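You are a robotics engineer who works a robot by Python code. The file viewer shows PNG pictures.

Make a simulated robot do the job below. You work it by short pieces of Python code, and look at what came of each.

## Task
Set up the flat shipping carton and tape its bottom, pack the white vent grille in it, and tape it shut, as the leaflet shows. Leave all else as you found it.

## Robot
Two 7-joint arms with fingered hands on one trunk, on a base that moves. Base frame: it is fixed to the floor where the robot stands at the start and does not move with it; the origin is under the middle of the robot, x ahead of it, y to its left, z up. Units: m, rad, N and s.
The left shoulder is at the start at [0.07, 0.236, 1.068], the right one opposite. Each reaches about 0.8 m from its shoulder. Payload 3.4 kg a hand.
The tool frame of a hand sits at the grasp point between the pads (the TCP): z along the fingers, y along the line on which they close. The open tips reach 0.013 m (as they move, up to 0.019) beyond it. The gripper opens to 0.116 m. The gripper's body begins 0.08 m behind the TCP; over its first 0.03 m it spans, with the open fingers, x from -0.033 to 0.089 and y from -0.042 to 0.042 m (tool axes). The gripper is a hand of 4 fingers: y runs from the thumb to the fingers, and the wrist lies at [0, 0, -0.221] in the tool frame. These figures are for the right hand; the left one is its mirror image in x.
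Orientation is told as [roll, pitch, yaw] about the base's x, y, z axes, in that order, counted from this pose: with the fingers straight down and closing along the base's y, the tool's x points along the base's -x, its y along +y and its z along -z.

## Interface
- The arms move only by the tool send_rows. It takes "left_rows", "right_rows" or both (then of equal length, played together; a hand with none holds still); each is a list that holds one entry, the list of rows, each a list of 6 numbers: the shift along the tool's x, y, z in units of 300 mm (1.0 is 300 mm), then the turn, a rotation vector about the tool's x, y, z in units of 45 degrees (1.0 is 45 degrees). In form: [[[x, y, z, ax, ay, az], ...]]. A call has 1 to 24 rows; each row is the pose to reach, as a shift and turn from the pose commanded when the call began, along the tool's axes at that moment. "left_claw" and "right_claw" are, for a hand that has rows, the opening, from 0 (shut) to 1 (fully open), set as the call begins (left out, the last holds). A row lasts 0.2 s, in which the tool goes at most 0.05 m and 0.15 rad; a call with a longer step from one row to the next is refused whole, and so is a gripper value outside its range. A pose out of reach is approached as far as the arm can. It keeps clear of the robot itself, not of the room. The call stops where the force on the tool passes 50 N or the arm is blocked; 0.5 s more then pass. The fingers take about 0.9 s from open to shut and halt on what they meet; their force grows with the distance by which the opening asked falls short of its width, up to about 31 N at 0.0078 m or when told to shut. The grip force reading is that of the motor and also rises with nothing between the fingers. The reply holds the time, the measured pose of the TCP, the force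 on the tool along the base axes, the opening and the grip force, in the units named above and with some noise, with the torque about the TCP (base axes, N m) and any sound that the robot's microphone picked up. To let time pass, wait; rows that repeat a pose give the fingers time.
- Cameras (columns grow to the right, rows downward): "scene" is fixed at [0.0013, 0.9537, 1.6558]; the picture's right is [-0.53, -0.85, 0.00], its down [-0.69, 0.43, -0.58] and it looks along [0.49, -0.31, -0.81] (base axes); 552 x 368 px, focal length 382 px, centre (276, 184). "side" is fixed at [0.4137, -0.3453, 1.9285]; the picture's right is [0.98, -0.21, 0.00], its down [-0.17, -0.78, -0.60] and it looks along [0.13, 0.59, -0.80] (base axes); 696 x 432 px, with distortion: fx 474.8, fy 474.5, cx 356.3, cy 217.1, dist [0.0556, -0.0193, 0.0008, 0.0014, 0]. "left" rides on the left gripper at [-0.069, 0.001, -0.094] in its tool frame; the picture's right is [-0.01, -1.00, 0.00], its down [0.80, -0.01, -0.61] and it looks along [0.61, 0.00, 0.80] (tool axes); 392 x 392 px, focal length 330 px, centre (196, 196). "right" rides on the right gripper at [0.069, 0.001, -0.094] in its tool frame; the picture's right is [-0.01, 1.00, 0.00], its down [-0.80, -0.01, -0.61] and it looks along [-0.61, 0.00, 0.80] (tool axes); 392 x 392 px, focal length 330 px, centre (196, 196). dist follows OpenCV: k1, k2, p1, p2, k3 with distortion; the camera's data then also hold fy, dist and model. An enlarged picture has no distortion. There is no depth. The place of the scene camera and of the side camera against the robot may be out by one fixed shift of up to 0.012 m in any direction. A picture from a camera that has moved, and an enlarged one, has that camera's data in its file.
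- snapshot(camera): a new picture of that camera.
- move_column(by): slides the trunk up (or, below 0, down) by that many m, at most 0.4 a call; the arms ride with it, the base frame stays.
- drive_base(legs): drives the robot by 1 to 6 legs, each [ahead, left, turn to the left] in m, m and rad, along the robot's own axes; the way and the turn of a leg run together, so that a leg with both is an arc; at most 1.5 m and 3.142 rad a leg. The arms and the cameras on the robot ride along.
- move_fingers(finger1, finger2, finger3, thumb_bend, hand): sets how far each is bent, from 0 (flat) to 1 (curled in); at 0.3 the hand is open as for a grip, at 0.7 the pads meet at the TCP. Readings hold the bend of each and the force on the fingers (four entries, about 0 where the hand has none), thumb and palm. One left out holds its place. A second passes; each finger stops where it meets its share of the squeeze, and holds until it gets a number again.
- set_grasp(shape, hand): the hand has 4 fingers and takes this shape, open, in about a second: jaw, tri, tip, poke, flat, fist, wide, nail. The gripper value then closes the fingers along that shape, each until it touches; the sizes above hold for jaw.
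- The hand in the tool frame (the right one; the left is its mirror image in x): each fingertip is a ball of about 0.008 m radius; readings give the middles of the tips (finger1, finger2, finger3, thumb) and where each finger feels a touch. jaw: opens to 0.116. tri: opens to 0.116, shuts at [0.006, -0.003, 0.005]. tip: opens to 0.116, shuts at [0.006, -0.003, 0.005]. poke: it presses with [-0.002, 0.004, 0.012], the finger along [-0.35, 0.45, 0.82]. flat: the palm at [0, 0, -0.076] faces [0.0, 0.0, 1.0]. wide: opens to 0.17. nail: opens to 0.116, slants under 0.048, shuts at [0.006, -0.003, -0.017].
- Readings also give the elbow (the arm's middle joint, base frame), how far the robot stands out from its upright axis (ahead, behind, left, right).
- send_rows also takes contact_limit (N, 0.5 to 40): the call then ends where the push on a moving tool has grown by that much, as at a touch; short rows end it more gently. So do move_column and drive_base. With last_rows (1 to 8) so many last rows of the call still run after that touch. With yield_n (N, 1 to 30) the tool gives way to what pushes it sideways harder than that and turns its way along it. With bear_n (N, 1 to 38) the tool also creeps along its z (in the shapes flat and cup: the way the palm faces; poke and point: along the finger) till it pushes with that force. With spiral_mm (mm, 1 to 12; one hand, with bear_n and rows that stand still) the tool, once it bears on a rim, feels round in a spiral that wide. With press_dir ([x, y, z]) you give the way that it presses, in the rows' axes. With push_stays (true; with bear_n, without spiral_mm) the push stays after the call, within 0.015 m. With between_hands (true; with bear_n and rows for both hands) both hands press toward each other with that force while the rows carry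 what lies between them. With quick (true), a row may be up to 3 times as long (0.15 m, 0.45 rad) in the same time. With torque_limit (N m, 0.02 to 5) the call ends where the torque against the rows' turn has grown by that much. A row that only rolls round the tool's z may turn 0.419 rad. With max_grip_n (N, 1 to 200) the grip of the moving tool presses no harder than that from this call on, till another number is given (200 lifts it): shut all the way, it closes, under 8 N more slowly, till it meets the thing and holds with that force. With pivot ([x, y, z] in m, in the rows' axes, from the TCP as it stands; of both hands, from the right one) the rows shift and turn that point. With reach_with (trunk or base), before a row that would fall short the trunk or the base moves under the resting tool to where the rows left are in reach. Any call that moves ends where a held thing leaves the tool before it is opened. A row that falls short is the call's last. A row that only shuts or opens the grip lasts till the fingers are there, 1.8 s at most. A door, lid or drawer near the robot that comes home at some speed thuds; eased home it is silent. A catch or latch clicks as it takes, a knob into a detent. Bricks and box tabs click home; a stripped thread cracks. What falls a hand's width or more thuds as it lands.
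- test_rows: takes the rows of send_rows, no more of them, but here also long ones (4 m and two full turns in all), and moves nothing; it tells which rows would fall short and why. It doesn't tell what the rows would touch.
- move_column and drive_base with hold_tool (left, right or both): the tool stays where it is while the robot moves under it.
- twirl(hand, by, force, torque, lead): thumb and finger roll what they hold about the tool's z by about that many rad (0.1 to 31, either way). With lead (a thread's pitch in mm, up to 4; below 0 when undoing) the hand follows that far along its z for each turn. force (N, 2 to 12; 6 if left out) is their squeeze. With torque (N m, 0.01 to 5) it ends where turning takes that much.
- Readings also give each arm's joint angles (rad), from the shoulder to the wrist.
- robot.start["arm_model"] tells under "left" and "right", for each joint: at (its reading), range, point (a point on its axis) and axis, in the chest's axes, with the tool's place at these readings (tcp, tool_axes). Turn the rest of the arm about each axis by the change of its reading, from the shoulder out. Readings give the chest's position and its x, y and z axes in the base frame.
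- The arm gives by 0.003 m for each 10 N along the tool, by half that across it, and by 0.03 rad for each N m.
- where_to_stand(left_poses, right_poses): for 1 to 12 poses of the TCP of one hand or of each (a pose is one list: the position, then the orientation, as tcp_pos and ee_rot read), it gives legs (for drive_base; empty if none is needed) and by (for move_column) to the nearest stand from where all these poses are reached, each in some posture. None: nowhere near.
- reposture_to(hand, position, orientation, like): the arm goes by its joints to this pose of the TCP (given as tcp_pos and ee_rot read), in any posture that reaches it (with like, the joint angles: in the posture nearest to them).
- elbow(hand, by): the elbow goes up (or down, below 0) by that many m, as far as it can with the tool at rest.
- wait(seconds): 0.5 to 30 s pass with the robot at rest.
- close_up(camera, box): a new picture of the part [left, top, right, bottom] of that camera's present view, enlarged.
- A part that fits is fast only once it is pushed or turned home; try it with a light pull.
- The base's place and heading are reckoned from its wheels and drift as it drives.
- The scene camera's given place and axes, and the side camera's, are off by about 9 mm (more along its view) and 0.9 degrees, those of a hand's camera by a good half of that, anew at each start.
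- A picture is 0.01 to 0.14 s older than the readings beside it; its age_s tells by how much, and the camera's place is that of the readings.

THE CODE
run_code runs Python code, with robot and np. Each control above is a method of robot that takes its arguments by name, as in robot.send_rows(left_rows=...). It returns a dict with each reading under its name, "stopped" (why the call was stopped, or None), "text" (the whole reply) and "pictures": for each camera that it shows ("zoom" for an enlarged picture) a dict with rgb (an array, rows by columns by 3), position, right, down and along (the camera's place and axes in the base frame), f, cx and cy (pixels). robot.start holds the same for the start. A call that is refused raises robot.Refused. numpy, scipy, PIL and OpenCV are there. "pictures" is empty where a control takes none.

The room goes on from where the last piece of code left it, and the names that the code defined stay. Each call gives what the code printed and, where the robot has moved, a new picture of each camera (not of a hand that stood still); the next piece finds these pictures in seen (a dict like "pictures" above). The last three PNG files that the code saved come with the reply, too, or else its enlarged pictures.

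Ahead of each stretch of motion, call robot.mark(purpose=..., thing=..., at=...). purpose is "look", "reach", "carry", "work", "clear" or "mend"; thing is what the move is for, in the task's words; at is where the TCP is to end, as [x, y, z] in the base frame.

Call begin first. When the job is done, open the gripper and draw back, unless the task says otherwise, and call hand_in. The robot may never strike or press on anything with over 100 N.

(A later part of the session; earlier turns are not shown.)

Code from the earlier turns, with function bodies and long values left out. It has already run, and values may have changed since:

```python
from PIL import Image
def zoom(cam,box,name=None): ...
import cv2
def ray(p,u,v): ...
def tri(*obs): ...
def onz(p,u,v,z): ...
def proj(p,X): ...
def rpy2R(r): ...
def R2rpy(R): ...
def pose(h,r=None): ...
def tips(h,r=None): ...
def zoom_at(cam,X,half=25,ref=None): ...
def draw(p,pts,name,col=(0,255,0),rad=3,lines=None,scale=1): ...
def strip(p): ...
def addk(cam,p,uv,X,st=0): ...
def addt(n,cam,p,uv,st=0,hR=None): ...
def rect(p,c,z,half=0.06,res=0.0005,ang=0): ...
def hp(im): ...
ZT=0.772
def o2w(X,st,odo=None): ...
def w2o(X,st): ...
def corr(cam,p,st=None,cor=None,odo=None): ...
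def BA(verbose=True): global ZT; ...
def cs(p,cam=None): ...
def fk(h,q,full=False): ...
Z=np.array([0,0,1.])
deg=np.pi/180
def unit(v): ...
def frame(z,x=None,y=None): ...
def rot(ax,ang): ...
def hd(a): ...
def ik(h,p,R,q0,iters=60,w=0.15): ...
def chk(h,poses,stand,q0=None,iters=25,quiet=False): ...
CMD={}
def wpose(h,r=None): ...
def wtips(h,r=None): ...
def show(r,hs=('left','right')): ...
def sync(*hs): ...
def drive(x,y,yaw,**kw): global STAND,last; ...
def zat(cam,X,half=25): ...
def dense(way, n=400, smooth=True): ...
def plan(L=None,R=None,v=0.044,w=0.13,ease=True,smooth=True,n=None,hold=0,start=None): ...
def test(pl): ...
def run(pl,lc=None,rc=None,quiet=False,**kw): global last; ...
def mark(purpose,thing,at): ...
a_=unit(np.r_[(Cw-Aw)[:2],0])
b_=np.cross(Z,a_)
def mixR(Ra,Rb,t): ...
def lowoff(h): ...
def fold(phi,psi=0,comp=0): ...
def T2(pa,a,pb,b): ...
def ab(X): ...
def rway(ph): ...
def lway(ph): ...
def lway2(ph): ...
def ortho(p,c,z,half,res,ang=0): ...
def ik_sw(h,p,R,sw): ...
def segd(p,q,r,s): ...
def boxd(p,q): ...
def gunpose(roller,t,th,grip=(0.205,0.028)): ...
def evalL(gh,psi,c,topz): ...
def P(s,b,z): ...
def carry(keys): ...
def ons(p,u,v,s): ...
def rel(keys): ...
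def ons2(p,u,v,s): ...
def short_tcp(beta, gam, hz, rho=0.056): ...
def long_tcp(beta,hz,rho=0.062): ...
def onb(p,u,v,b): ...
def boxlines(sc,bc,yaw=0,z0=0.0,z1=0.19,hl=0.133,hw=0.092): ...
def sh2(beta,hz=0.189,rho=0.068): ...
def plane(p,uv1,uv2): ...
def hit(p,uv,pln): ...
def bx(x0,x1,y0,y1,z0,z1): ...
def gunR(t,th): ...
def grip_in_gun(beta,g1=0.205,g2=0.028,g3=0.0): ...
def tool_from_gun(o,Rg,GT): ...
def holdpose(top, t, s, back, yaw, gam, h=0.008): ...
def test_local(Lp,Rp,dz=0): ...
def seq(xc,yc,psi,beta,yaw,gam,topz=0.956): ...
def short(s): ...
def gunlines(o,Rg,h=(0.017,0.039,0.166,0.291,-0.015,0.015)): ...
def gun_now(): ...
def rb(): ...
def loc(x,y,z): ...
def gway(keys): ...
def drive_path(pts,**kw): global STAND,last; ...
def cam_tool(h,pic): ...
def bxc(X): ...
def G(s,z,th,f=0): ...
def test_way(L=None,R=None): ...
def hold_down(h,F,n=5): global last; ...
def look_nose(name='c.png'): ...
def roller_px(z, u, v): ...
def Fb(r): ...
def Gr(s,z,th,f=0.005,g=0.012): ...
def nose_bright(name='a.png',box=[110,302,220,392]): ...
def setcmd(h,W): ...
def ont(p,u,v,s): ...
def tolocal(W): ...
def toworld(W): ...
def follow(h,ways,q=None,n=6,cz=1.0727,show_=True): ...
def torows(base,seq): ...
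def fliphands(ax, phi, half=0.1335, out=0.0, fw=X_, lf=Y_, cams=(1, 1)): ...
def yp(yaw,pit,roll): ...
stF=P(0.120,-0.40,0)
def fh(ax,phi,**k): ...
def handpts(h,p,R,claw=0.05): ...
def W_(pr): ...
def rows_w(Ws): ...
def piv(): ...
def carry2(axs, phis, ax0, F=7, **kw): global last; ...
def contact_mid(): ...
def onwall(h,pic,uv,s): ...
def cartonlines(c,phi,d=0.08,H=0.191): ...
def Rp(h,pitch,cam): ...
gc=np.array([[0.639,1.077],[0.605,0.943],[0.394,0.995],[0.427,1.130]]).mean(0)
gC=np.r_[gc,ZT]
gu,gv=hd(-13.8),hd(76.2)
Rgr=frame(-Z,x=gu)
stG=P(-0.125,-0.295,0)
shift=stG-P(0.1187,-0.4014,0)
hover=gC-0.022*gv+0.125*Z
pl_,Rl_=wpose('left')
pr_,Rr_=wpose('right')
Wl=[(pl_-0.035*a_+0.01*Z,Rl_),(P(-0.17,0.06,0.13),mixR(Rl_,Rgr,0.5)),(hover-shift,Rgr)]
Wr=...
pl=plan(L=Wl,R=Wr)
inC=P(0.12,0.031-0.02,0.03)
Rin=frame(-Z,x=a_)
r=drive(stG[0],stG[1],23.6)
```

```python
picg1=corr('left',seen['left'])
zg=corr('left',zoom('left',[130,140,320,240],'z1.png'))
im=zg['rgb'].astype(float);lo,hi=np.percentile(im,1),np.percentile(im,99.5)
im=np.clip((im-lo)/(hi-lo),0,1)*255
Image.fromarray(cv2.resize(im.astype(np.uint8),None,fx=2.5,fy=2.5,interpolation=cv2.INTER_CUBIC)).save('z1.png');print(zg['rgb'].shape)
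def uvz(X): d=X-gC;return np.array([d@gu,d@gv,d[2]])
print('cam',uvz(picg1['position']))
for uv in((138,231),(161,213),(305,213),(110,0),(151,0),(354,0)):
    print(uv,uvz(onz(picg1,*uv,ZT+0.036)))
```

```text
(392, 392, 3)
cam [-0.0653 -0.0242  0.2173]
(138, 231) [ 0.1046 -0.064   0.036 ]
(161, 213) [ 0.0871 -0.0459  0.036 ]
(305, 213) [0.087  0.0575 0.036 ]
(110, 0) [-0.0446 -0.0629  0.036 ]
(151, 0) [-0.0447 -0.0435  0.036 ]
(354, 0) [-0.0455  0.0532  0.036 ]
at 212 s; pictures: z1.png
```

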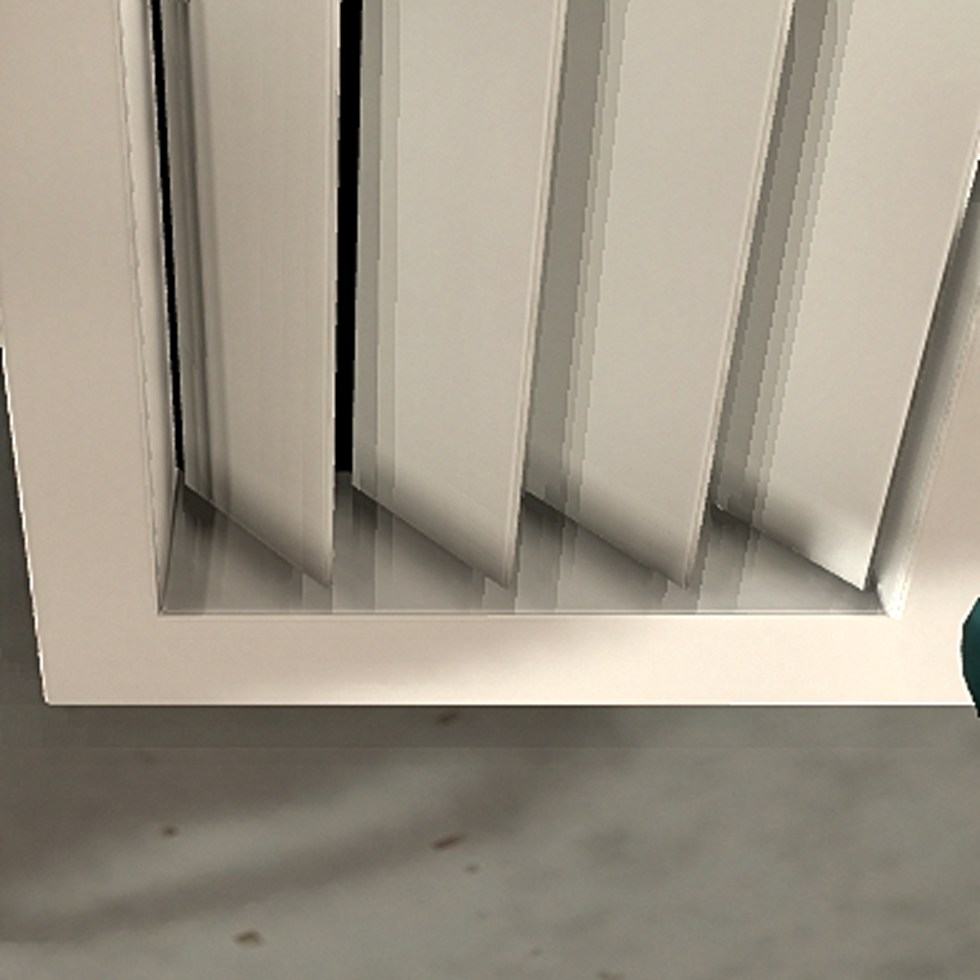

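```python
pl0=uvz(onz(zg,162/2.5,613/2.5,ZT+0.036));print(pl0,uvz(onz(zg,898/2.5,614/2.5,ZT+0.036)),uvz(onz(zg,47/2.5,704/2.5,ZT+0.036)))
for uv in((186,487),(330,587),(353,489),(510,588),(527,490),(690,589),(718,506),(865,589),(178,468),(345,470)):
    o,d=ray(zg,uv[0]/2.5,uv[1]/2.5);t=(pl0[0]-(o-gC)@gu)/(d@gu);print(uv,uvz(o+t*d))
# check grille height by two views
zs=cs(zoom('side',[262,80,345,130]))
X,e=tri((zs,594,299),(zg,47/2.5,704/2.5));print(uvz(X),e)
X,e=tri((zs,556,271),(zg,162/2.5,613/2.5));print(uvz(X),e)
X,e=tri((zs,570,115),(zg,898/2.5,614/2.5));print(uvz(X),e)
print(uvz(wpose('left')[0]),[uvz(t).round(4) for t in wtips('left')])
Image.fromarray(zs['rgb']).save('z2.png')
```

```text
[ 0.0879 -0.0457  0.036 ] [0.088 0.057 0.036] [ 0.1051 -0.0632  0.036 ]
(186, 487) [ 0.0879 -0.0442  0.0062]
(330, 587) [ 0.0879 -0.0223  0.0303]
(353, 489) [ 0.0879 -0.0187  0.0067]
(510, 588) [0.0879 0.0032 0.0305]
(527, 490) [0.0879 0.008  0.0068]
(690, 589) [0.0879 0.0288 0.0306]
(718, 506) [0.0879 0.0365 0.0109]
(865, 589) [0.0879 0.0538 0.0306]
(178, 468) [ 0.0879 -0.0457  0.0012]
(345, 470) [ 0.0879 -0.0198  0.0016]
[ 0.1086 -0.0637  0.0329] [0.0004, 0.0004]
[ 0.0913 -0.0459  0.0325] [0.0005, 0.0005]
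[0.0912 0.0589 0.0325] [0.0003, 0.0003]
[ 0.0056 -0.0214  0.1232] [array([-0.0136, -0.0784,  0.1182]), array([ 0.0243, -0.0781,  0.1176]), array([0.024 , 0.0361, 0.1183]), array([-0.0123,  0.0361,  0.1184])]
at 212 s; pictures: z2.png
```

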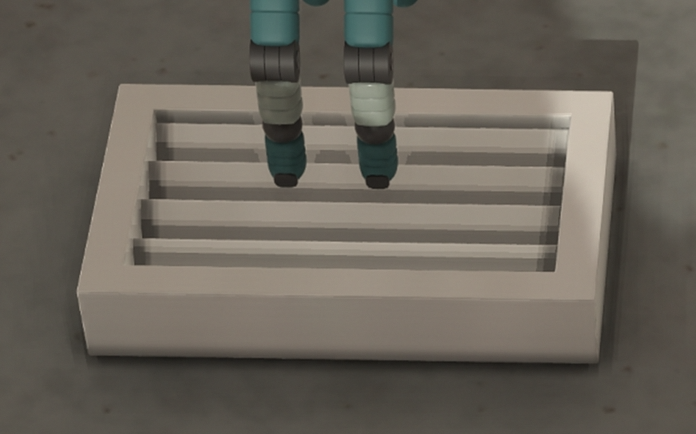

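```python
def GU(u,v,z): return gC+u*gu+v*gv+z*Z
Rgr=frame(-Z,x=hd(-14.1))
mark('reach','white vent grille',GU(-0.001,-0.0172,0.030))
r=run(plan(L=[(GU(-0.001,-0.0172,0.056),Rgr)],v=0.03))
print(uvz(wpose('left')[0]),[uvz(t).round(4) for t in wtips('left')])
picg2=corr('left',robot.snapshot(camera='left')['pictures']['left'])
Ls=[[GU(u,v,z) for u in(-0.03,0.088)] for v,z in((-0.0635,0.035),(-0.0457,0.035),(-0.0223,0.030),(0.0032,0.030),(0.0288,0.030),(0.0538,0.030),(0.057,0.035))]
draw(picg2,wtips('left'),'z1.png',lines=Ls,scale=2.5)
```

```text
t 214.4 stopped: None
  l p [0.5107 1.018  0.8156] F [0.2, -0.1, -0.2] T [-0.01, -0.01, 0.01] gap 0.0993 ff [0.1, 0.0, 0.0, 0.0, 0.1, 0.0] q [ 1.21  1.1  -1.15  1.29 -1.75  1.61  1.06]
[-0.001  -0.019   0.0562] [array([-0.0209, -0.0758,  0.0514]), array([ 0.017 , -0.0759,  0.051 ]), array([0.018 , 0.0383, 0.051 ]), array([-0.0183,  0.0387,  0.0509])]
at 214 s; pictures: scene, left, side, z1.png
```

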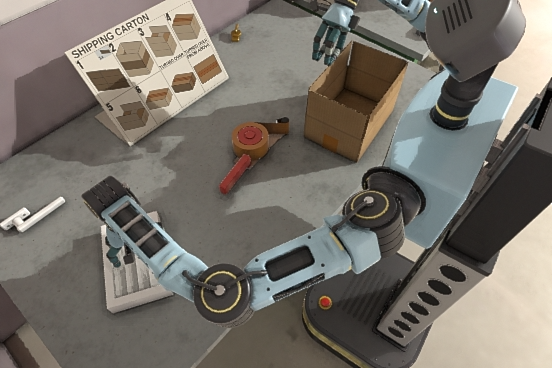

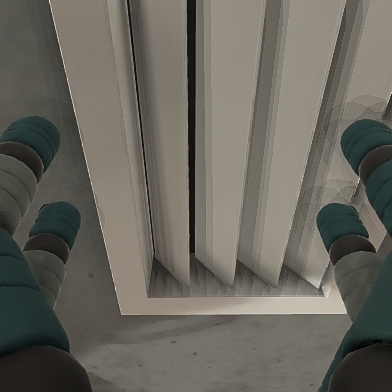

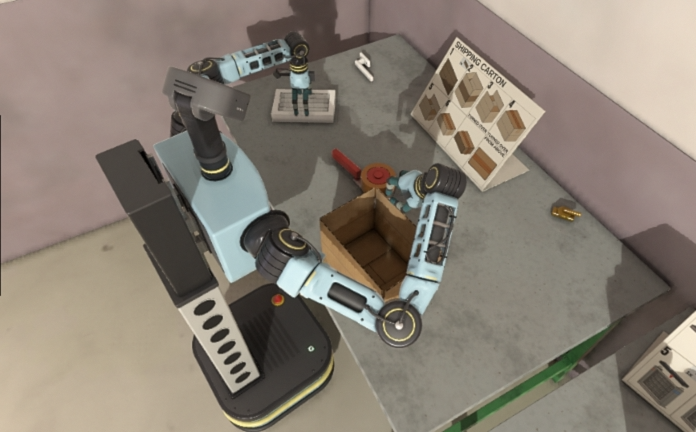

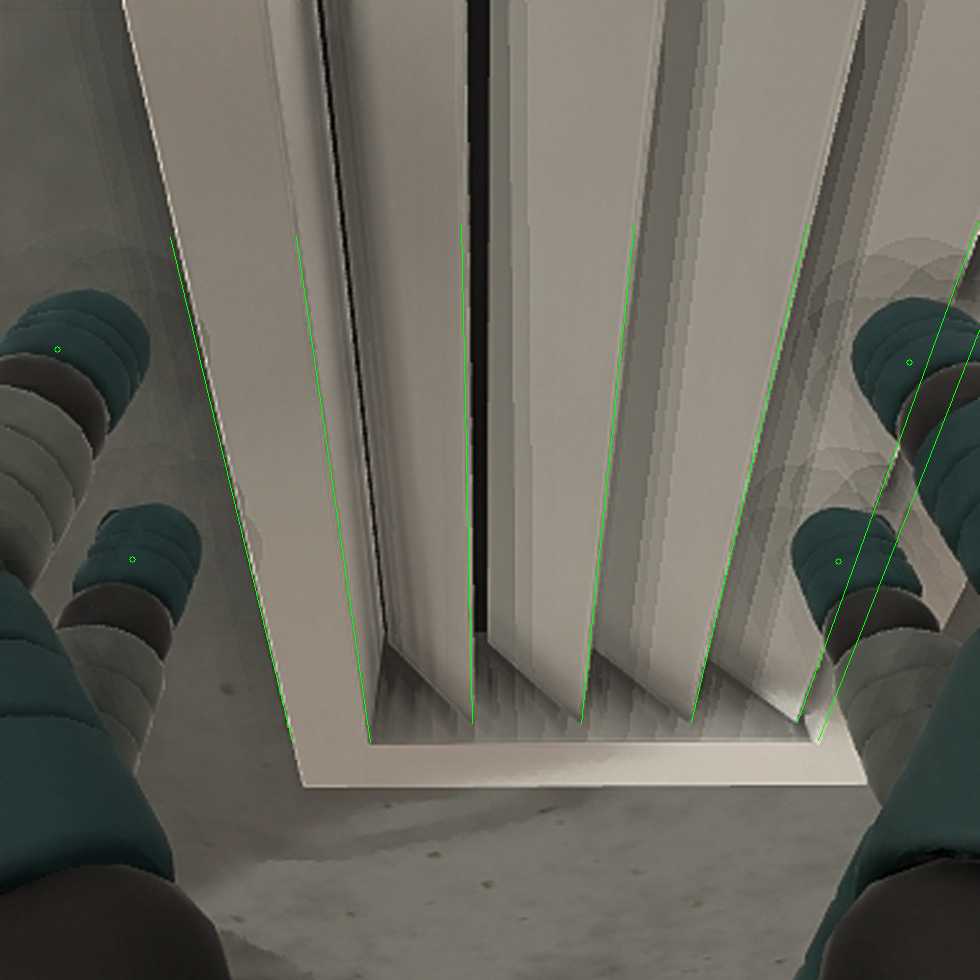

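```python
r=run(plan(L=[(GU(-0.001,-0.0172,0.0285),Rgr)],v=0.004,ease=False),contact_limit=2.5)
print(uvz(wpose('left')[0]),[uvz(t).round(4) for t in wtips('left')],r['left_touch'])
```

```text
t 216.6 stopped: stopped in row 7 (left hand): the force on the tool changed by as much as was asked; the commanded pose now lies on the row's line, as far along as the tool got
  l p [0.5104 1.0167 0.7904] F [0.2, -0.2, -0.4] T [-0.02, -0.01, -0.01] gap 0.099 ff [0.0, 0.1, 0.0, 0.0, 0.1, 0.1] q [ 1.16  1.09 -1.16  1.28 -1.76  1.56  1.06]
Traceback (most recent call last):
  File "code126", line 2, in <module>
    print(uvz(wpose('left')[0]),[uvz(t).round(4) for t in wtips('left')],r['left_touch'])
                                                                         ~^^^^^^^^^^^^^^
KeyError: 'left_touch'
at 217 s; pictures: scene, left, side
```

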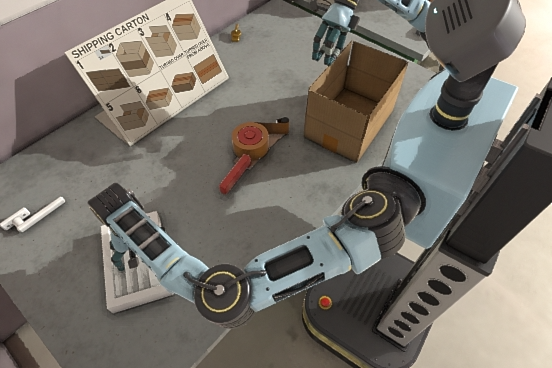

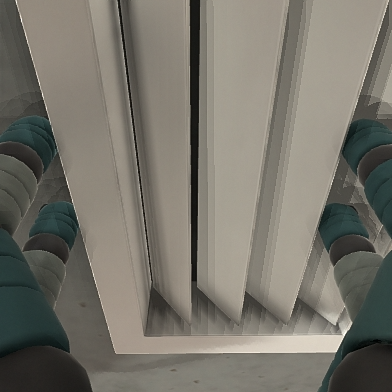

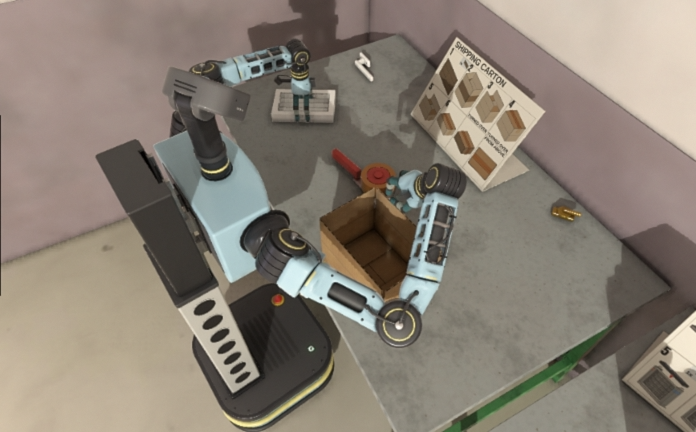

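```python
print(uvz(wpose('left')[0]))
mark('reach','white vent grille',wpose('left')[0])
r=run({'left':[CMD['left']]*2},lc=0,max_grip_n=16)
print(r['text'])
```

```text
[-0.001  -0.0203  0.031 ]
t 218.4 stopped: None
  l p [0.5106 1.0171 0.7899] F [-1.1, 0.0, -0.2] T [-0.13, 0.05, -0.01] gap 0.0897 ff [14.4, 15.1, 15.4, 0.1, 14.4, 0.2] q [ 1.16  1.09 -1.16  1.27 -1.76  1.56  1.06]
clock: 218.4
left_tcp_pos: [0.5092, 1.0154, 0.7899]
left_ee_rot: [0.003, -0.001, 2.896]
left_contact_force: [-1.1, 0.0, -0.2]
left_mean force: [-0.03, 0.58, -0.15]
left_ft_torque: [-0.13, 0.05, -0.01]
left_finger_gap: 0.0897
left_grip_force: 16.4
left_shape: jaw
left_bend: [0.39, 0.4, 0.39, 0.39]
left_finger forces: [14.4, 15.1, 15.4, 0.1, 14.4, 0.2]
left_fingertips: [[-0.0181, 0.0522, 0.0052], [0.0188, 0.0518, 0.0049], [0.0185, -0.0518, 0.0046], [-0.0175, -0.0523, 0.0054]]
left_touch: [[-0.0185, 0.0471, 0.0028], [0.0187, 0.0474, 0.0037], [0.0185, -0.048, 0.0011], [-0.0182, -0.0473, 0.0007]]
left_joint angles: [1.162, 1.089, -1.159, 1.271, -1.759, 1.559, 1.058]
left_elbow: [0.2239, 0.9087, 1.0226]
right_tcp_pos: [0.6754, 0.385, 1.0]
right_ee_rot: [-0.694, -0.001, -2.73]
right_contact_force: [1.0, -0.4, 0.4]
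right_mean force: [-0.13, 0.04, 0.14]
right_ft_torque: [0.01, -0.02, 0.0]
right_finger_gap: 0.0058
right_grip_force: 0.1
right_shape: jaw
right_bend: [0.68, 0.68, 0.68, 0.68]
right_finger forces: [0.0, 0.0, 0.1, 0.0, 0.1, 0.0]
right_fingertips: [[0.0186, 0.011, 0.0045], [-0.0192, 0.0105, 0.0049], [-0.0188, -0.0109, 0.004], [0.0175, -0.0108, 0.0052]]
right_joint angles: [0.955, 1.11, -0.51, 1.944, 2.014, -1.634, 2.403]
right_elbow: [0.5807, 0.0376, 1.0125]
left joints allow a turn about the tool's z of: [4.014, -1.92]
trunk travel left (down, up): [-0.578, 0.362]
robot x, y, heading: [0.2101, 0.392, 0.412]
stands out: [0.584, 0.263, 0.534, 0.55]
chest position: [0.2161, 0.3967, 1.0712]
chest axes: [[0.917, 0.3988, -0.0025], [-0.3988, 0.917, -0.0006], [0.0021, 0.0015, 1.0]]
stops so far: 1, the hardest at 59 N
at 218 s; pictures: scene, left, side
```

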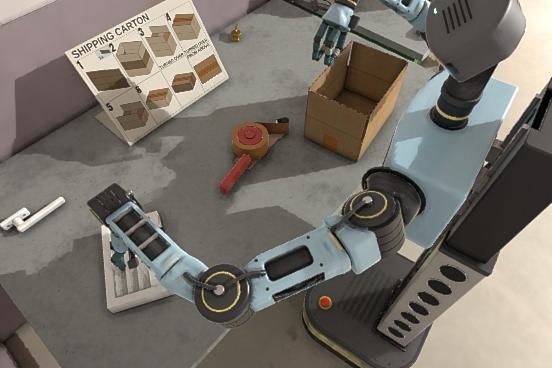

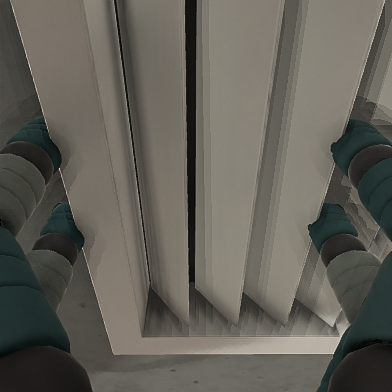

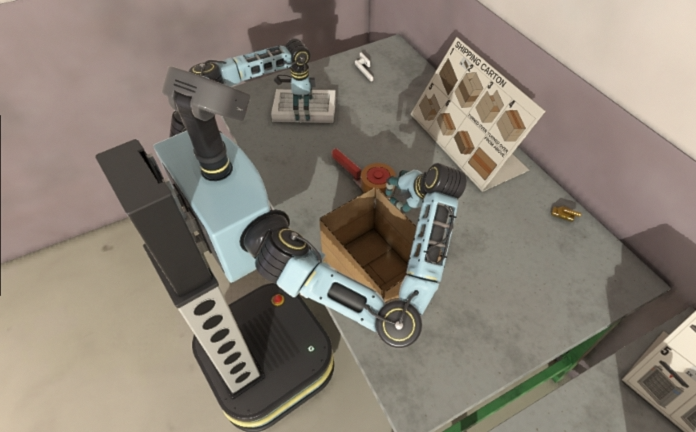

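```python
picg3=corr('left',seen['left']);Hg=wpose('left')
mark('carry','white vent grille',P(0.12,0.02,0.04))
p0,R0w=W_(CMD['left'])
r=run({'left':rows_w([(p0+z*Z,R0w) for z in(0.005,0.015,0.028,0.035)])})
print(r['left_touch'])
over=P(0.12,0.031-0.016,0.25)
sh_=rb()[0]-P(0.1187,-0.4014,0);sh_[2]=0
Wl=[(GU(0,-0.05,0.13),mixR(R0w,Rin,0.15)),(over+sh_+np.array(-0.15*a_+0.04*b_-0.02*Z),mixR(R0w,Rin,0.75)),(over+sh_,Rin)]
print(test_way(L=Wl+[(over+sh_-0.22*Z,Rin)]))
```

```text
t 219.6 stopped: None
  l p [0.5101 1.0162 0.8241] F [0.0, -0.1, -5.2] T [-0.09, 0.04, 0.01] gap 0.0897 ff [14.5, 15.3, 15.5, 0.0, 14.8, 0.0] q [ 1.22  1.1  -1.13  1.3  -1.75  1.64  1.06]
[[-0.0188, 0.0482, 0.0031], [0.0187, 0.0472, 0.0028], [0.019, -0.0484, 0.0013], [-0.018, -0.0468, 0.0009]]
every row is in reach
at 220 s; pictures: scene, left, side
```

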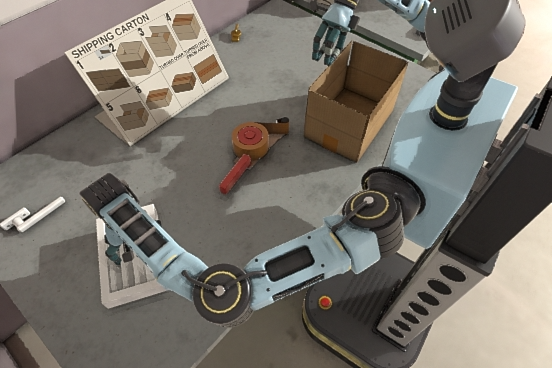

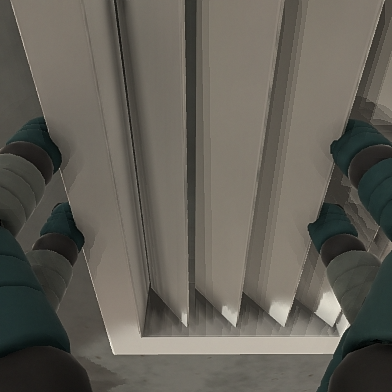

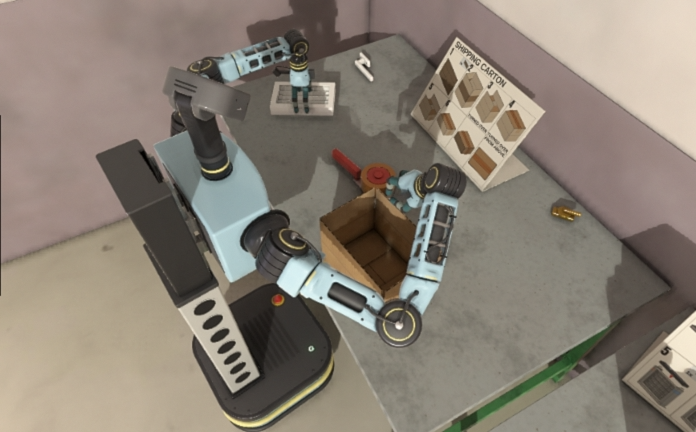

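```python
over=P(0.12,0.0195,0.25)
Wl=[(GU(0,-0.06,0.135),mixR(R0w,Rin,0.15)),(over+sh_+np.array(-0.15*a_+0.04*b_-0.02*Z),mixR(R0w,Rin,0.72)),(over+sh_,Rin)]
r=run(plan(L=Wl,v=0.04,w=0.11))
if not r['stopped']:
    r=drive(stF[0],stF[1],23.6)
    print(ab(wpose('left')[0]),ab(rb()[0]))
```

```text
t 223.9 stopped: None
  l p [0.5972 0.5642 1.01  ] F [0.5, -0.3, -4.6] T [-0.04, 0.08, 0.0] gap 0.0896 ff [14.6, 15.3, 15.3, 0.1, 14.5, 0.1] q [ 1.89  0.28 -1.44  1.58 -1.25  1.77  1.37]
t 226.2 stopped: None
  l p [0.601  0.2944 1.0105] F [-0.6, -0.2, -4.4] T [-0.06, 0.04, -0.01] gap 0.0896 ff [14.5, 15.4, 15.4, 0.1, 14.5, 0.1] q [ 1.89  0.28 -1.44  1.58 -1.25  1.78  1.37]
  r p [0.6779 0.1154 0.998 ] F [0.6, 0.0, -0.5] T [-0.02, -0.01, 0.0] gap 0.0058 ff [0.1, 0.1, 0.0, 0.0, 0.0, 0.0] q [ 0.95  1.11 -0.5   1.95  2.01 -1.63  2.4 ]
[0.2196, 0.1218, 0.418]
[0.1215 0.0221 0.251 ] [ 0.1237 -0.3972 -0.7595]
at 226 s; pictures: scene, right, left, side
```

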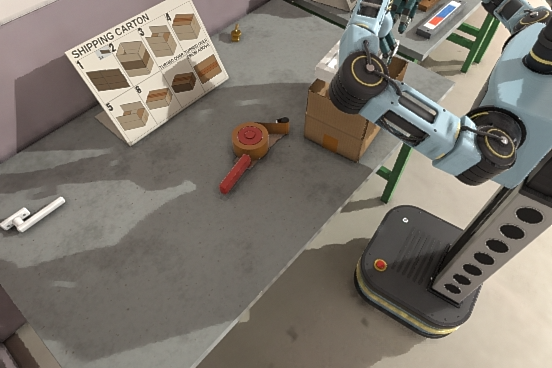

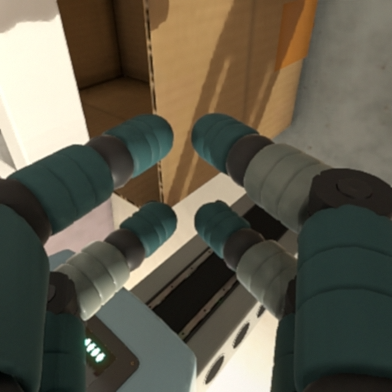

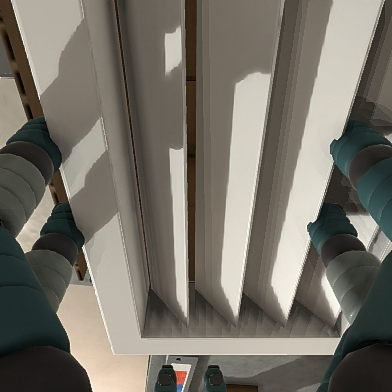

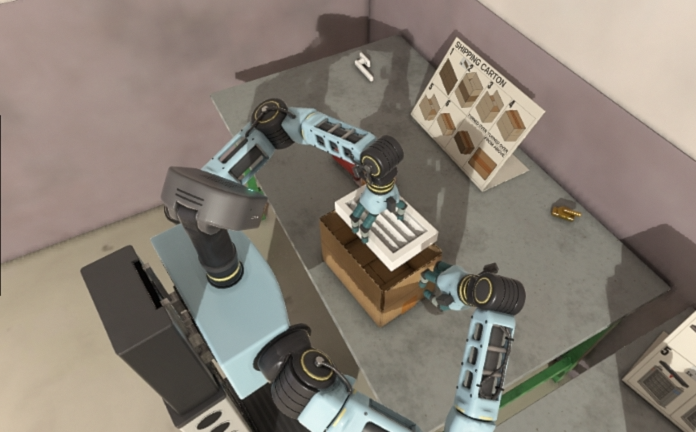

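```python
pL=corr('left',seen['left']);pR_=corr('right',seen['right'])
L=boxlines(0.120,0.031,0,0,0.191)
def grillelines():
    p,R=wpose('left');c=[(0.108,0.0455),(-0.109,0.0455),(-0.109,-0.0925),(0.108,-0.0925),(0.108,0.0455)]
    f=lambda x,y,z:p+R@np.array([x,y,z])
    return [[f(x,y,-0.0045) for x,y in c],[f(x,y,0.0305) for x,y in c]]
draw(pL,None,'z1.png',lines=[[P(s,0.031-0.092,0.191) for s in(0.07,0.2535)],[P(s,0.031-0.089,0.191) for s in(0.07,0.2535)]],scale=2)
draw(pR_,None,'z2.png',lines=[[P(0.2535,b,0.191) for b in(-0.061,0.09)],[P(0.2535,-0.061,z) for z in(0,0.191)]],scale=2)
za=cs(zoom('side',[300,170,460,340]));draw(za,None,'z3.png',lines=L+grillelines())
for uv in((0,22),(27,115),(62,203),(90,275)): print(ab(onz(pL,*uv,ZT+0.191)))
```

```text
[ 0.0793 -0.0605  0.1909]
[ 0.1206 -0.061   0.1909]
[ 0.1761 -0.0561  0.1909]
[ 0.2421 -0.0508  0.1909]
at 226 s; pictures: z1.png, z2.png, z3.png
```

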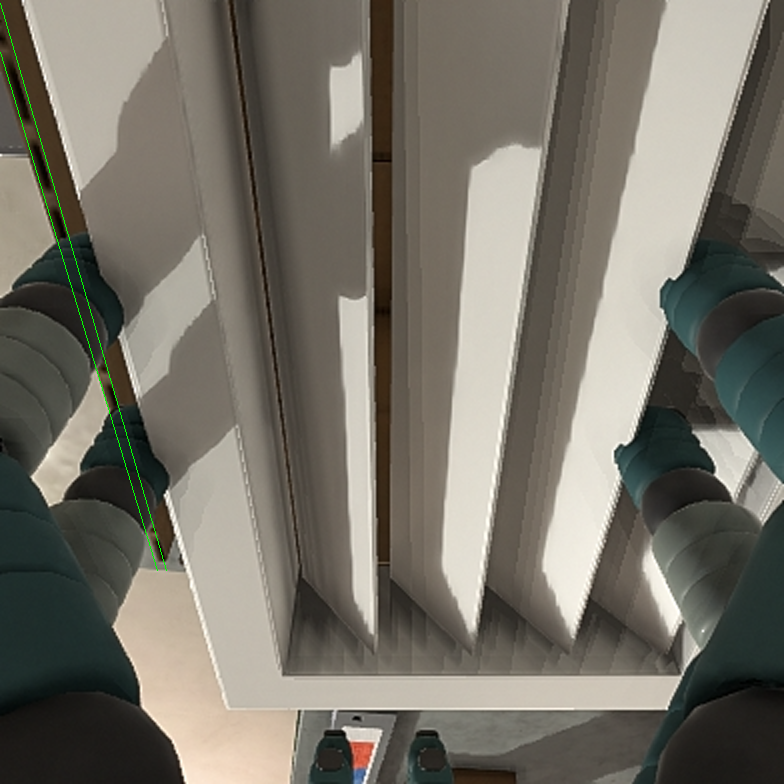

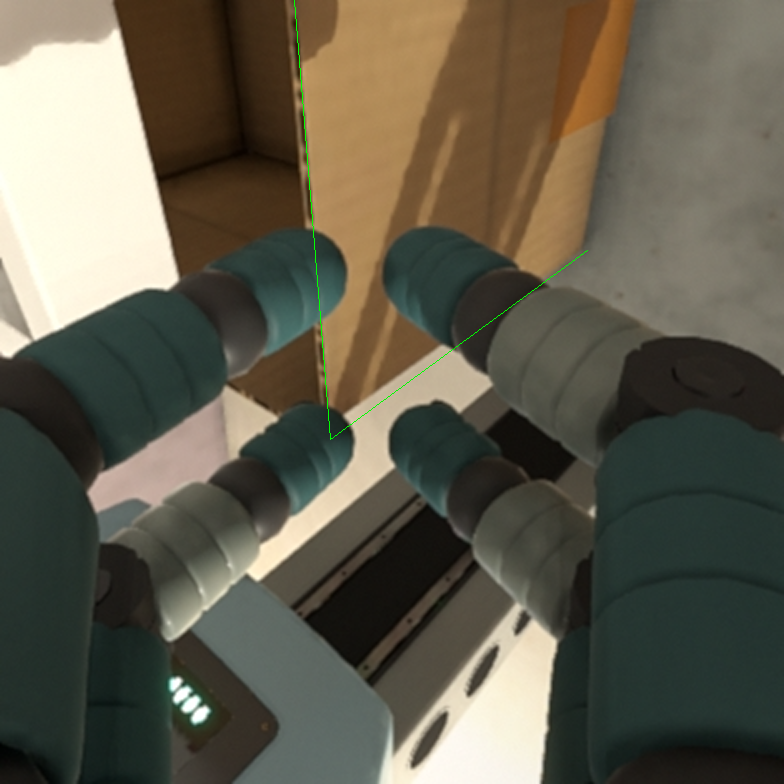

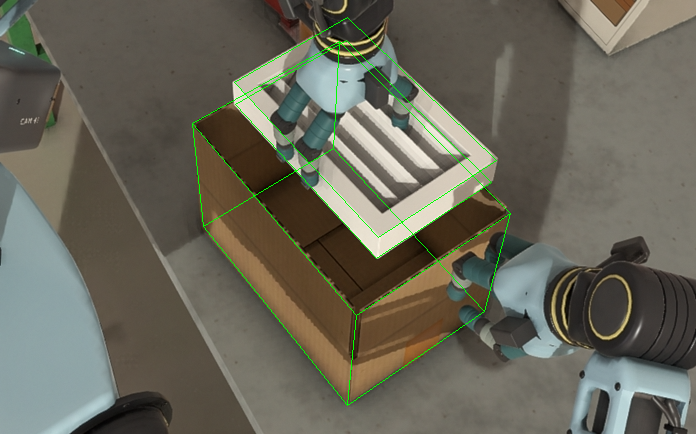

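```python
r=run(plan(L=[(P(0.12,0.0205,0.225),Rin),(P(0.12,0.0205,0.14),Rin),(P(0.12,0.0205,0.050),Rin)],v=0.028))
print(ab(wpose('left')[0]))
if not r['stopped'] and r['left_contact_force'][2]<-3:
    r=run(plan(L=[(P(0.12,0.0205,0.031),Rin)],v=0.004,ease=False),contact_limit=4.5)
    print(ab(wpose('left')[0]))
```

```text
t 228.5 stopped: None
  l p [0.5982 0.2962 0.8104] F [1.1, -0.5, -3.6] T [-0.05, 0.09, 0.0] gap 0.0896 ff [14.4, 15.4, 15.4, 0.0, 14.5, 0.1] q [ 1.58  0.32 -1.7   1.73 -1.59  1.44  1.41]
[0.1188 0.0202 0.0509]
t 230.1 stopped: stopped in row 5 (left hand): the force on the tool changed by as much as was asked; the commanded pose now lies on the row's line, as far along as the tool got
  l p [0.5996 0.2952 0.797 ] F [0.7, 0.5, -4.0] T [-0.02, 0.15, 0.01] gap 0.0896 ff [14.6, 15.5, 15.6, 0.1, 14.6, 0.0] q [ 1.56  0.31 -1.72  1.72 -1.61  1.42  1.41]
[0.1202 0.0211 0.0375]
at 230 s; pictures: scene, left, side
```

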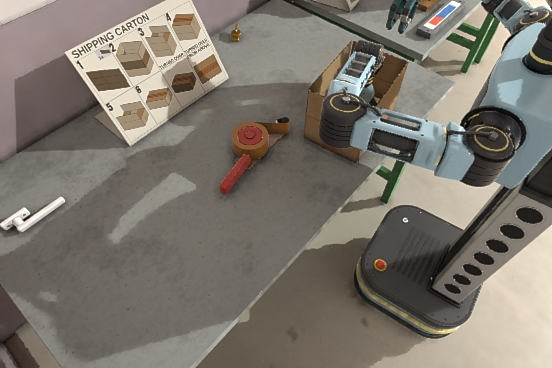

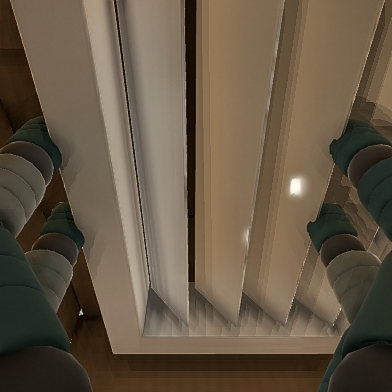

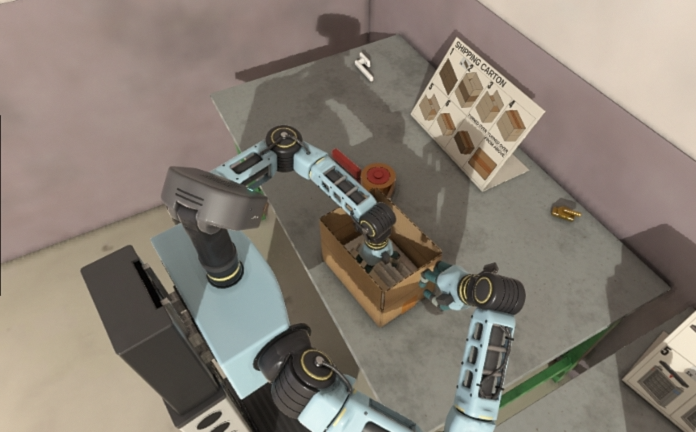

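```python
def ons_(p,uv,s):
    o,d=ray(p,*uv);t=((P(s,0,0)-o)@a_)/(d@a_);return ab(o+t*d)
for uv in((505,20),(497,150),(490,280),(296,30),(308,200),(630,10),(590,220)): print(uv,ons_(pR_,np.array(uv)/2,0.2535))
for n in('RL0','RR0','RLv','RRv','RLf','RRf'):
    R=globals()[n];print(n,np.round([[v@a_,v@b_,v[2]] for v in R.T],2).tolist())
im=pR_['rgb'][0:160,130:330].astype(float);im=np.clip((im-60)*1.8,0,255).astype(np.uint8)
Image.fromarray(cv2.resize(im,None,fx=4,fy=4,interpolation=cv2.INTER_CUBIC)).save('z1.png')
```

```text
(505, 20) [0.2535 0.0557 0.101 ]
(497, 150) [0.2535 0.0143 0.0987]
(490, 280) [ 0.2535 -0.0395  0.0948]
(296, 30) [0.2535 0.0641 0.1912]
(308, 200) [0.2535 0.0242 0.1919]
(630, 10) [0.2535 0.0481 0.0033]
(590, 220) [ 0.2535 -0.0435  0.0038]
RL0 [[0.0, -1.0, -0.0], [-0.62, -0.0, -0.79], [0.79, 0.0, -0.62]]
RR0 [[0.0, -1.0, 0.0], [-0.62, -0.0, 0.79], [-0.79, -0.0, -0.62]]
RLv [[0.0, -1.0, 0.0], [-1.0, 0.0, -0.03], [0.03, -0.0, -1.0]]
RRv [[0.0, -1.0, -0.0], [-1.0, 0.0, 0.03], [-0.03, 0.0, -1.0]]
RLf [[0.82, 0.0, 0.57], [-0.0, -1.0, 0.0], [0.57, 0.0, -0.82]]
RRf [[-0.82, -0.0, 0.57], [0.0, 1.0, 0.0], [-0.57, -0.0, -0.82]]
at 230 s; pictures: z1.png
```

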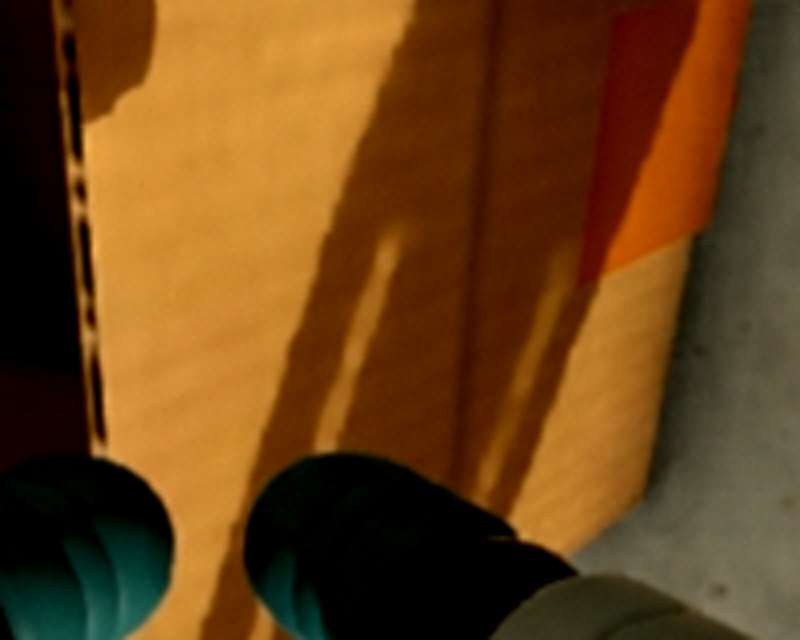

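```python
SC,BC=0.120,0.031
def shortpose(h,beta,gam,rho=0.065,gap=0.0,hz=0.100):
    sg=1 if h=='left' else -1;inw=sg*a_;cam=-1 if h=='left' else 1
    R=Rp(h,gam,cam);b=beta*deg;d=inw*np.sin(b)+Z*np.cos(b);n=-inw*np.cos(b)+Z*np.sin(b)
    tp=[R@np.array([0,y,0.005]) for y in(-0.011,0.011)]
    off=0.008+max(-t@n for t in tp)
    # the flap turns about the middle of the board
    hinge=P(SC-sg*0.132,BC-cam*0.016,hz-0.0015)
    return hinge+rho*d+n*(off+0.0015+gap),R
gam=lambda be:50+28*min(1,be/100)
def longpose(h,beta,far,rho=0.062,gap=0.0,hz=0.1035,pitch=38):
    sg=1 if h=='left' else -1;inw=-far*b_
    R=Rp(h,pitch,far);b=beta*deg;d=inw*np.sin(b)+Z*np.cos(b);n=-inw*np.cos(b)+Z*np.sin(b)
    tp=[R@np.array([x,y,0.005]) for x in(-0.019,0.019) for y in(-0.011,0.011)]
    t0=min(tp,key=lambda t:(t@n-1e-3*(t@inw)+1e-3*t[2]))
    hinge=P(SC-sg*0.024,BC+far*0.0905,hz-0.0015);p=hinge+rho*d+n*(0.008+0.0015+gap)-t0
    return p+a_*((hinge-p)@a_),R
pin,Rin_=W_(CMD['left'])
up=(P(0.12,0.0205,0.20),Rin)
Lapp=[up,(P(0.05,0.035,0.235),mixR(Rin,Rp('left',50,-1),0.35)),(P(-0.04,0.045,0.215),mixR(Rin,Rp('left',50,-1),0.9)),shortpose('left',0,50,gap=0.008,rho=0.07)]
bs=[0,30,60,90,126]
Lall=Lapp+[shortpose('left',b,gam(b)) for b in bs]+[shortpose('left',70,78,gap=0.02),(P(0.06,-0.05,0.225),Rp('left',45,-1)),longpose('left',0,-1,gap=0.008),longpose('left',45,-1),longpose('left',94,-1)]
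Rall=[shortpose('right',0,50,gap=0.008,rho=0.07)]*4+[shortpose('right',b,gam(b)) for b in bs]+[shortpose('right',70,78,gap=0.02),(P(0.18,0.11,0.225),Rp('right',45,1)),longpose('right',0,1,gap=0.008),longpose('right',45,1),longpose('right',94,1)]
print(test_way(L=Lall,R=Rall))
follow('left',[tolocal(w) for w in Lall]);follow('right',[tolocal(w) for w in Rall]);
for b in(0,45,90): print(ab(longpose('left',b,-1)[0]),long_tcp(b,0.1035))
```

```text
left: row 12 (row 12: joint 4 at its end; short by 0.006 m and 0.0 rad)
l err 0.000 [ 1.85  0.32 -1.55  1.66 -1.29  1.65  1.35] elb [0.33 0.29 1.15]
l err 0.000 [ 1.89  0.63 -1.56  1.67 -1.06  1.6   1.62] elb [0.29 0.37 1.15]
l err 0.000 [ 1.79  1.13 -1.59  1.83 -0.91  1.34  2.09] elb [0.21 0.47 1.1 ]
l err 0.000 [ 1.67  1.2  -1.62  1.89 -0.95  1.18  2.16] elb [0.19 0.48 1.09]
l err 0.000 [ 1.64  1.18 -1.59  1.9  -0.97  1.16  2.18] elb [0.2  0.48 1.08]
l err 0.000 [ 1.7   1.03 -1.61  1.92 -1.12  1.2   2.4 ] elb [0.23 0.45 1.1 ]
l err 0.000 [ 1.74  0.85 -1.66  1.9  -1.24  1.22  2.57] elb [0.27 0.42 1.11]
l err 0.000 [ 1.75  0.7  -1.73  1.86 -1.33  1.25  2.68] elb [0.29 0.39 1.11]
l err 0.000 [ 1.7   0.66 -1.78  1.84 -1.42  1.22  2.71] elb [0.3  0.38 1.1 ]
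l err 0.000 [ 1.83  0.72 -1.7   1.85 -1.27  1.37  2.68] elb [0.29 0.39 1.13]
l err 0.000 [ 1.76  1.2  -1.52  2.31 -0.99  0.99  2.6 ] elb [0.19 0.48 1.1 ]
l err 0.000 [ 1.63  1.24 -1.64  2.51 -1.19  0.69  2.66] elb [0.18 0.48 1.08]
l err 0.000 [ 1.58  1.13 -1.63  2.3  -1.11  0.72  2.5 ] elb [0.21 0.47 1.07]
l err 0.000 [ 1.46  0.98 -1.64  2.01 -1.04  0.73  2.28] elb [0.24 0.45 1.05]
r err 0.000 [ 0.84  1.13 -0.65  2.05  1.9  -1.41  2.38] elb [ 0.18 -0.48  1.  ]
r err 0.000 [ 0.87  1.14 -0.7   2.05  1.92 -1.39  2.37] elb [ 0.18 -0.48  1.01]
r err 0.000 [ 0.9   1.16 -0.73  2.05  1.93 -1.37  2.36] elb [ 0.18 -0.48  1.01]
r err 0.000 [ 0.93  1.17 -0.76  2.05  1.94 -1.36  2.36] elb [ 0.18 -0.48  1.01]
r err 0.000 [ 0.95  1.16 -0.81  2.06  1.93 -1.34  2.37] elb [ 0.18 -0.48  1.01]
r err 0.000 [ 1.13  0.99 -0.94  2.07  1.77 -1.44  2.59] elb [ 0.23 -0.45  1.02]
r err 0.000 [ 1.26  0.83 -1.12  2.04  1.64 -1.49  2.74] elb [ 0.27 -0.42  1.02]
r err 0.000 [ 1.35  0.7  -1.28  1.99  1.55 -1.53  2.83] elb [ 0.29 -0.39  1.03]
r err 0.000 [ 1.34  0.69 -1.38  1.97  1.48 -1.48  2.83] elb [ 0.29 -0.39  1.02]
r err 0.000 [ 1.51  0.73 -1.32  1.98  1.68 -1.58  2.83] elb [ 0.29 -0.4   1.07]
r err 0.000 [ 1.4   0.74 -1.14  1.6   1.98 -1.31  2.4 ] elb [ 0.29 -0.4   1.05]
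r err 0.000 [ 1.29  0.57 -1.13  1.34  1.98 -1.2   2.2 ] elb [ 0.31 -0.36  1.02]
r err 0.000 [ 1.2   0.72 -1.12  1.65  1.93 -1.11  2.33] elb [ 0.28 -0.4   1.  ]
r err 0.000 [ 1.06  0.87 -1.16  1.94  1.84 -0.96  2.4 ] elb [ 0.24 -0.43  0.99]
[ 0.096  -0.088   0.1757] [-0.03   0.177]
[ 0.096  -0.0414  0.1643] [0.0171 0.1666]
[ 0.096  -0.0165  0.1232] [0.043 0.126]
at 230 s; pictures: scene, side
```

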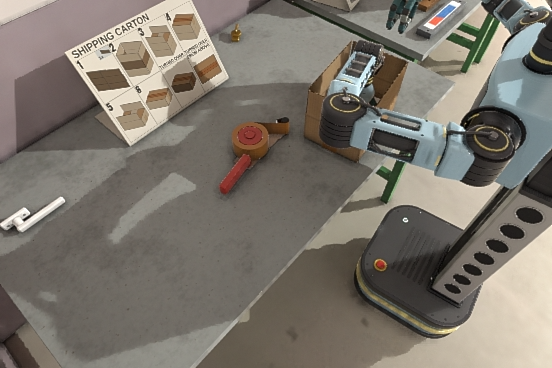

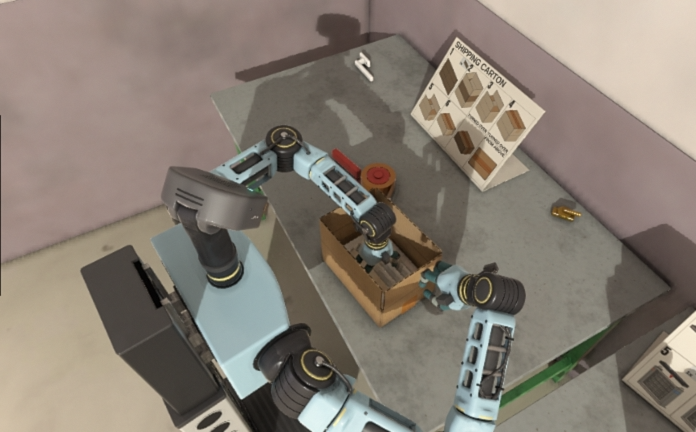

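```python
mark('clear','white vent grille',up[0])
pin=P(0.12,0.0205,0.0368)
rows=[(pin,Rin)]*3+[(pin+z*Z,Rin) for z in(0.006,0.018,0.045,0.085,0.125,0.16,0.175)]
r=run({'left':rows_w(rows)},lc=0.855,max_grip_n=200)
```

```text
t 232.5 stopped: None
  l p [0.5967 0.2954 0.9731] F [-0.7, 0.0, 0.3] T [-0.03, 0.02, -0.03] gap 0.0991 ff [0.0, 0.0, 0.0, 0.0, 0.0, 0.0] q [ 1.82  0.31 -1.47  1.66 -1.32  1.72  1.38]
at 233 s; pictures: scene, left, side
```

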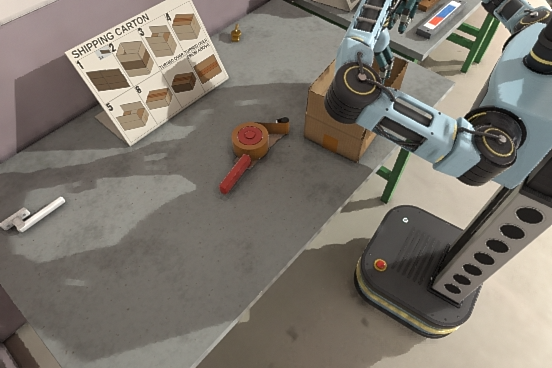

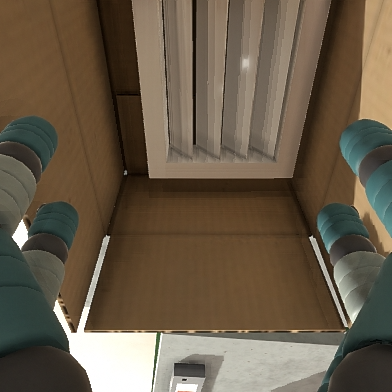

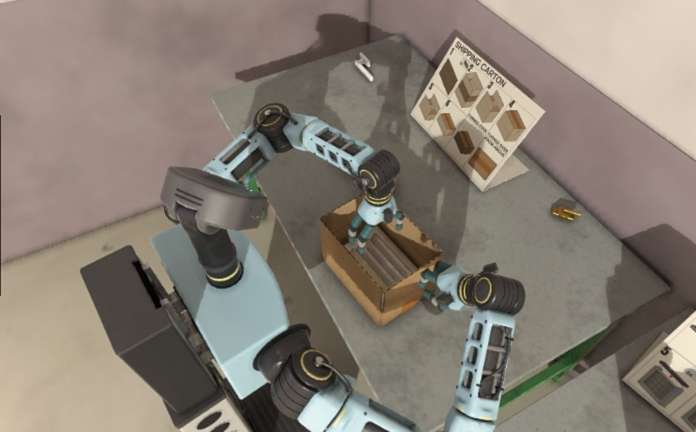

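```python
pL=corr('left',seen['left'])
for uv in((110,236),(309,236),(84,331),(346,331),(105,236),(314,236)): print(uv,ons_(pL,uv,0.2505))
for uv in((149,178),(292,178)): print(ab(onz(pL,*uv,ZT+0.042)))
Lapp=[(P(0.05,0.035,0.238),mixR(Rin,Rp('left',50,-1),0.4)),(P(-0.035,0.045,0.222),mixR(Rin,Rp('left',50,-1),0.92)),shortpose('left',0,50,gap=0.007,rho=0.07)]
pl=plan(L=Lapp,R=[(P(0.30,0.016,0.21),Rp('right',50,1)),shortpose('right',0,50,gap=0.007,rho=0.07)])
for pr in pl['left']:
    p,R=W_(pr);H=handpts('left',p,R,0.05);t=np.array([ab(x) for x in H['tip']])
    print(ab(p).round(3),'tips max s %.3f min z %.3f'%(t[:,0].max(),t[:,2].min()))
```

```text
(110, 236) [ 0.2505 -0.0535  0.1008]
(309, 236) [0.2505 0.1197 0.1   ]
(84, 331) [ 0.2505 -0.0528  0.1891]
(346, 331) [0.2505 0.1195 0.1889]
(105, 236) [ 0.2505 -0.0578  0.1009]
(314, 236) [0.2505 0.1241 0.1   ]
[ 0.2299 -0.0246  0.0419]
[0.229  0.1145 0.0419]
[0.114 0.022 0.216] tips max s 0.142 min z 0.202
[0.102 0.025 0.224] tips max s 0.132 min z 0.208
[0.089 0.028 0.23 ] tips max s 0.122 min z 0.212
[0.076 0.03  0.234] tips max s 0.110 min z 0.216
[0.063 0.033 0.237] tips max s 0.098 min z 0.217
[0.049 0.035 0.238] tips max s 0.085 min z 0.217
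[0.037 0.037 0.238] tips max s 0.072 min z 0.215
[0.022 0.039 0.236] tips max s 0.057 min z 0.213
[0.007 0.04  0.234] tips max s 0.041 min z 0.211
[-0.008  0.042  0.232] tips max s 0.025 min z 0.208
[-0.021  0.043  0.229] tips max s 0.010 min z 0.205
[-0.03   0.044  0.226] tips max s -0.001 min z 0.202
[-0.035  0.045  0.222] tips max s -0.009 min z 0.199
[-0.04   0.047  0.187] tips max s -0.016 min z 0.165
[-0.04   0.047  0.168] tips max s -0.017 min z 0.146
at 233 s; pictures: none, as the robot has not moved
```

```python
Lapp[1]=(P(-0.043,0.045,0.222),Lapp[1][1])
mark('reach','short flaps of the carton',Lapp[-1][0])
r=run(plan(L=Lapp,R=[(P(0.30,0.016,0.21),Rp('right',50,1)),shortpose('right',0,50,gap=0.007,rho=0.07)]),lc=0.05)
if not r['stopped']:
    bs=[0,4,11,20,30,41,52,63,74,85,95,104,111,116]
    rho=lambda b:0.07-0.005*min(1,b/60)
    mark('work','short flaps of the carton',shortpose('left',126,78)[0])
    r=run({h:rows_w([shortpose(h,b,gam(b),rho=rho(b)) for b in bs]) for h in('left','right')})
```

```text
t 236.9 stopped: None
  l p [0.5573 0.452  0.929 ] F [0.1, -0.4, 0.1] T [0.04, -0.05, 0.0] gap 0.0054 ff [0.0, 0.1, 0.0, 0.0, 0.1, 0.1] q [ 1.49  1.21 -1.4   1.93 -1.02  1.21  2.22]
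  r p [0.657  0.1479 0.9296] F [-0.1, -0.9, -0.3] T [0.01, -0.03, -0.01] gap 0.0058 ff [0.1, 0.1, 0.0, 0.0, 0.1, 0.1] q [ 0.78  1.11 -0.58  2.06  1.88 -1.44  2.39]
t 240.3 stopped: None
  l p [0.5963 0.3653 0.8502] F [0.4, -0.4, 2.7] T [0.01, 0.03, 0.0] gap 0.0058 ff [0.1, 0.0, 1.2, 0.0, 2.3, 0.1] q [ 1.61  0.67 -1.66  1.87 -1.48  1.31  2.76]
  r p [0.6205 0.2347 0.8504] F [-0.1, 0.3, 3.4] T [-0.02, -0.02, 0.02] gap 0.0064 ff [1.8, 1.6, 0.0, 0.0, 0.0, 0.1] q [ 1.08  0.62 -1.08  1.99  1.34 -1.7   2.81]
at 240 s; pictures: scene, right, left, side
```

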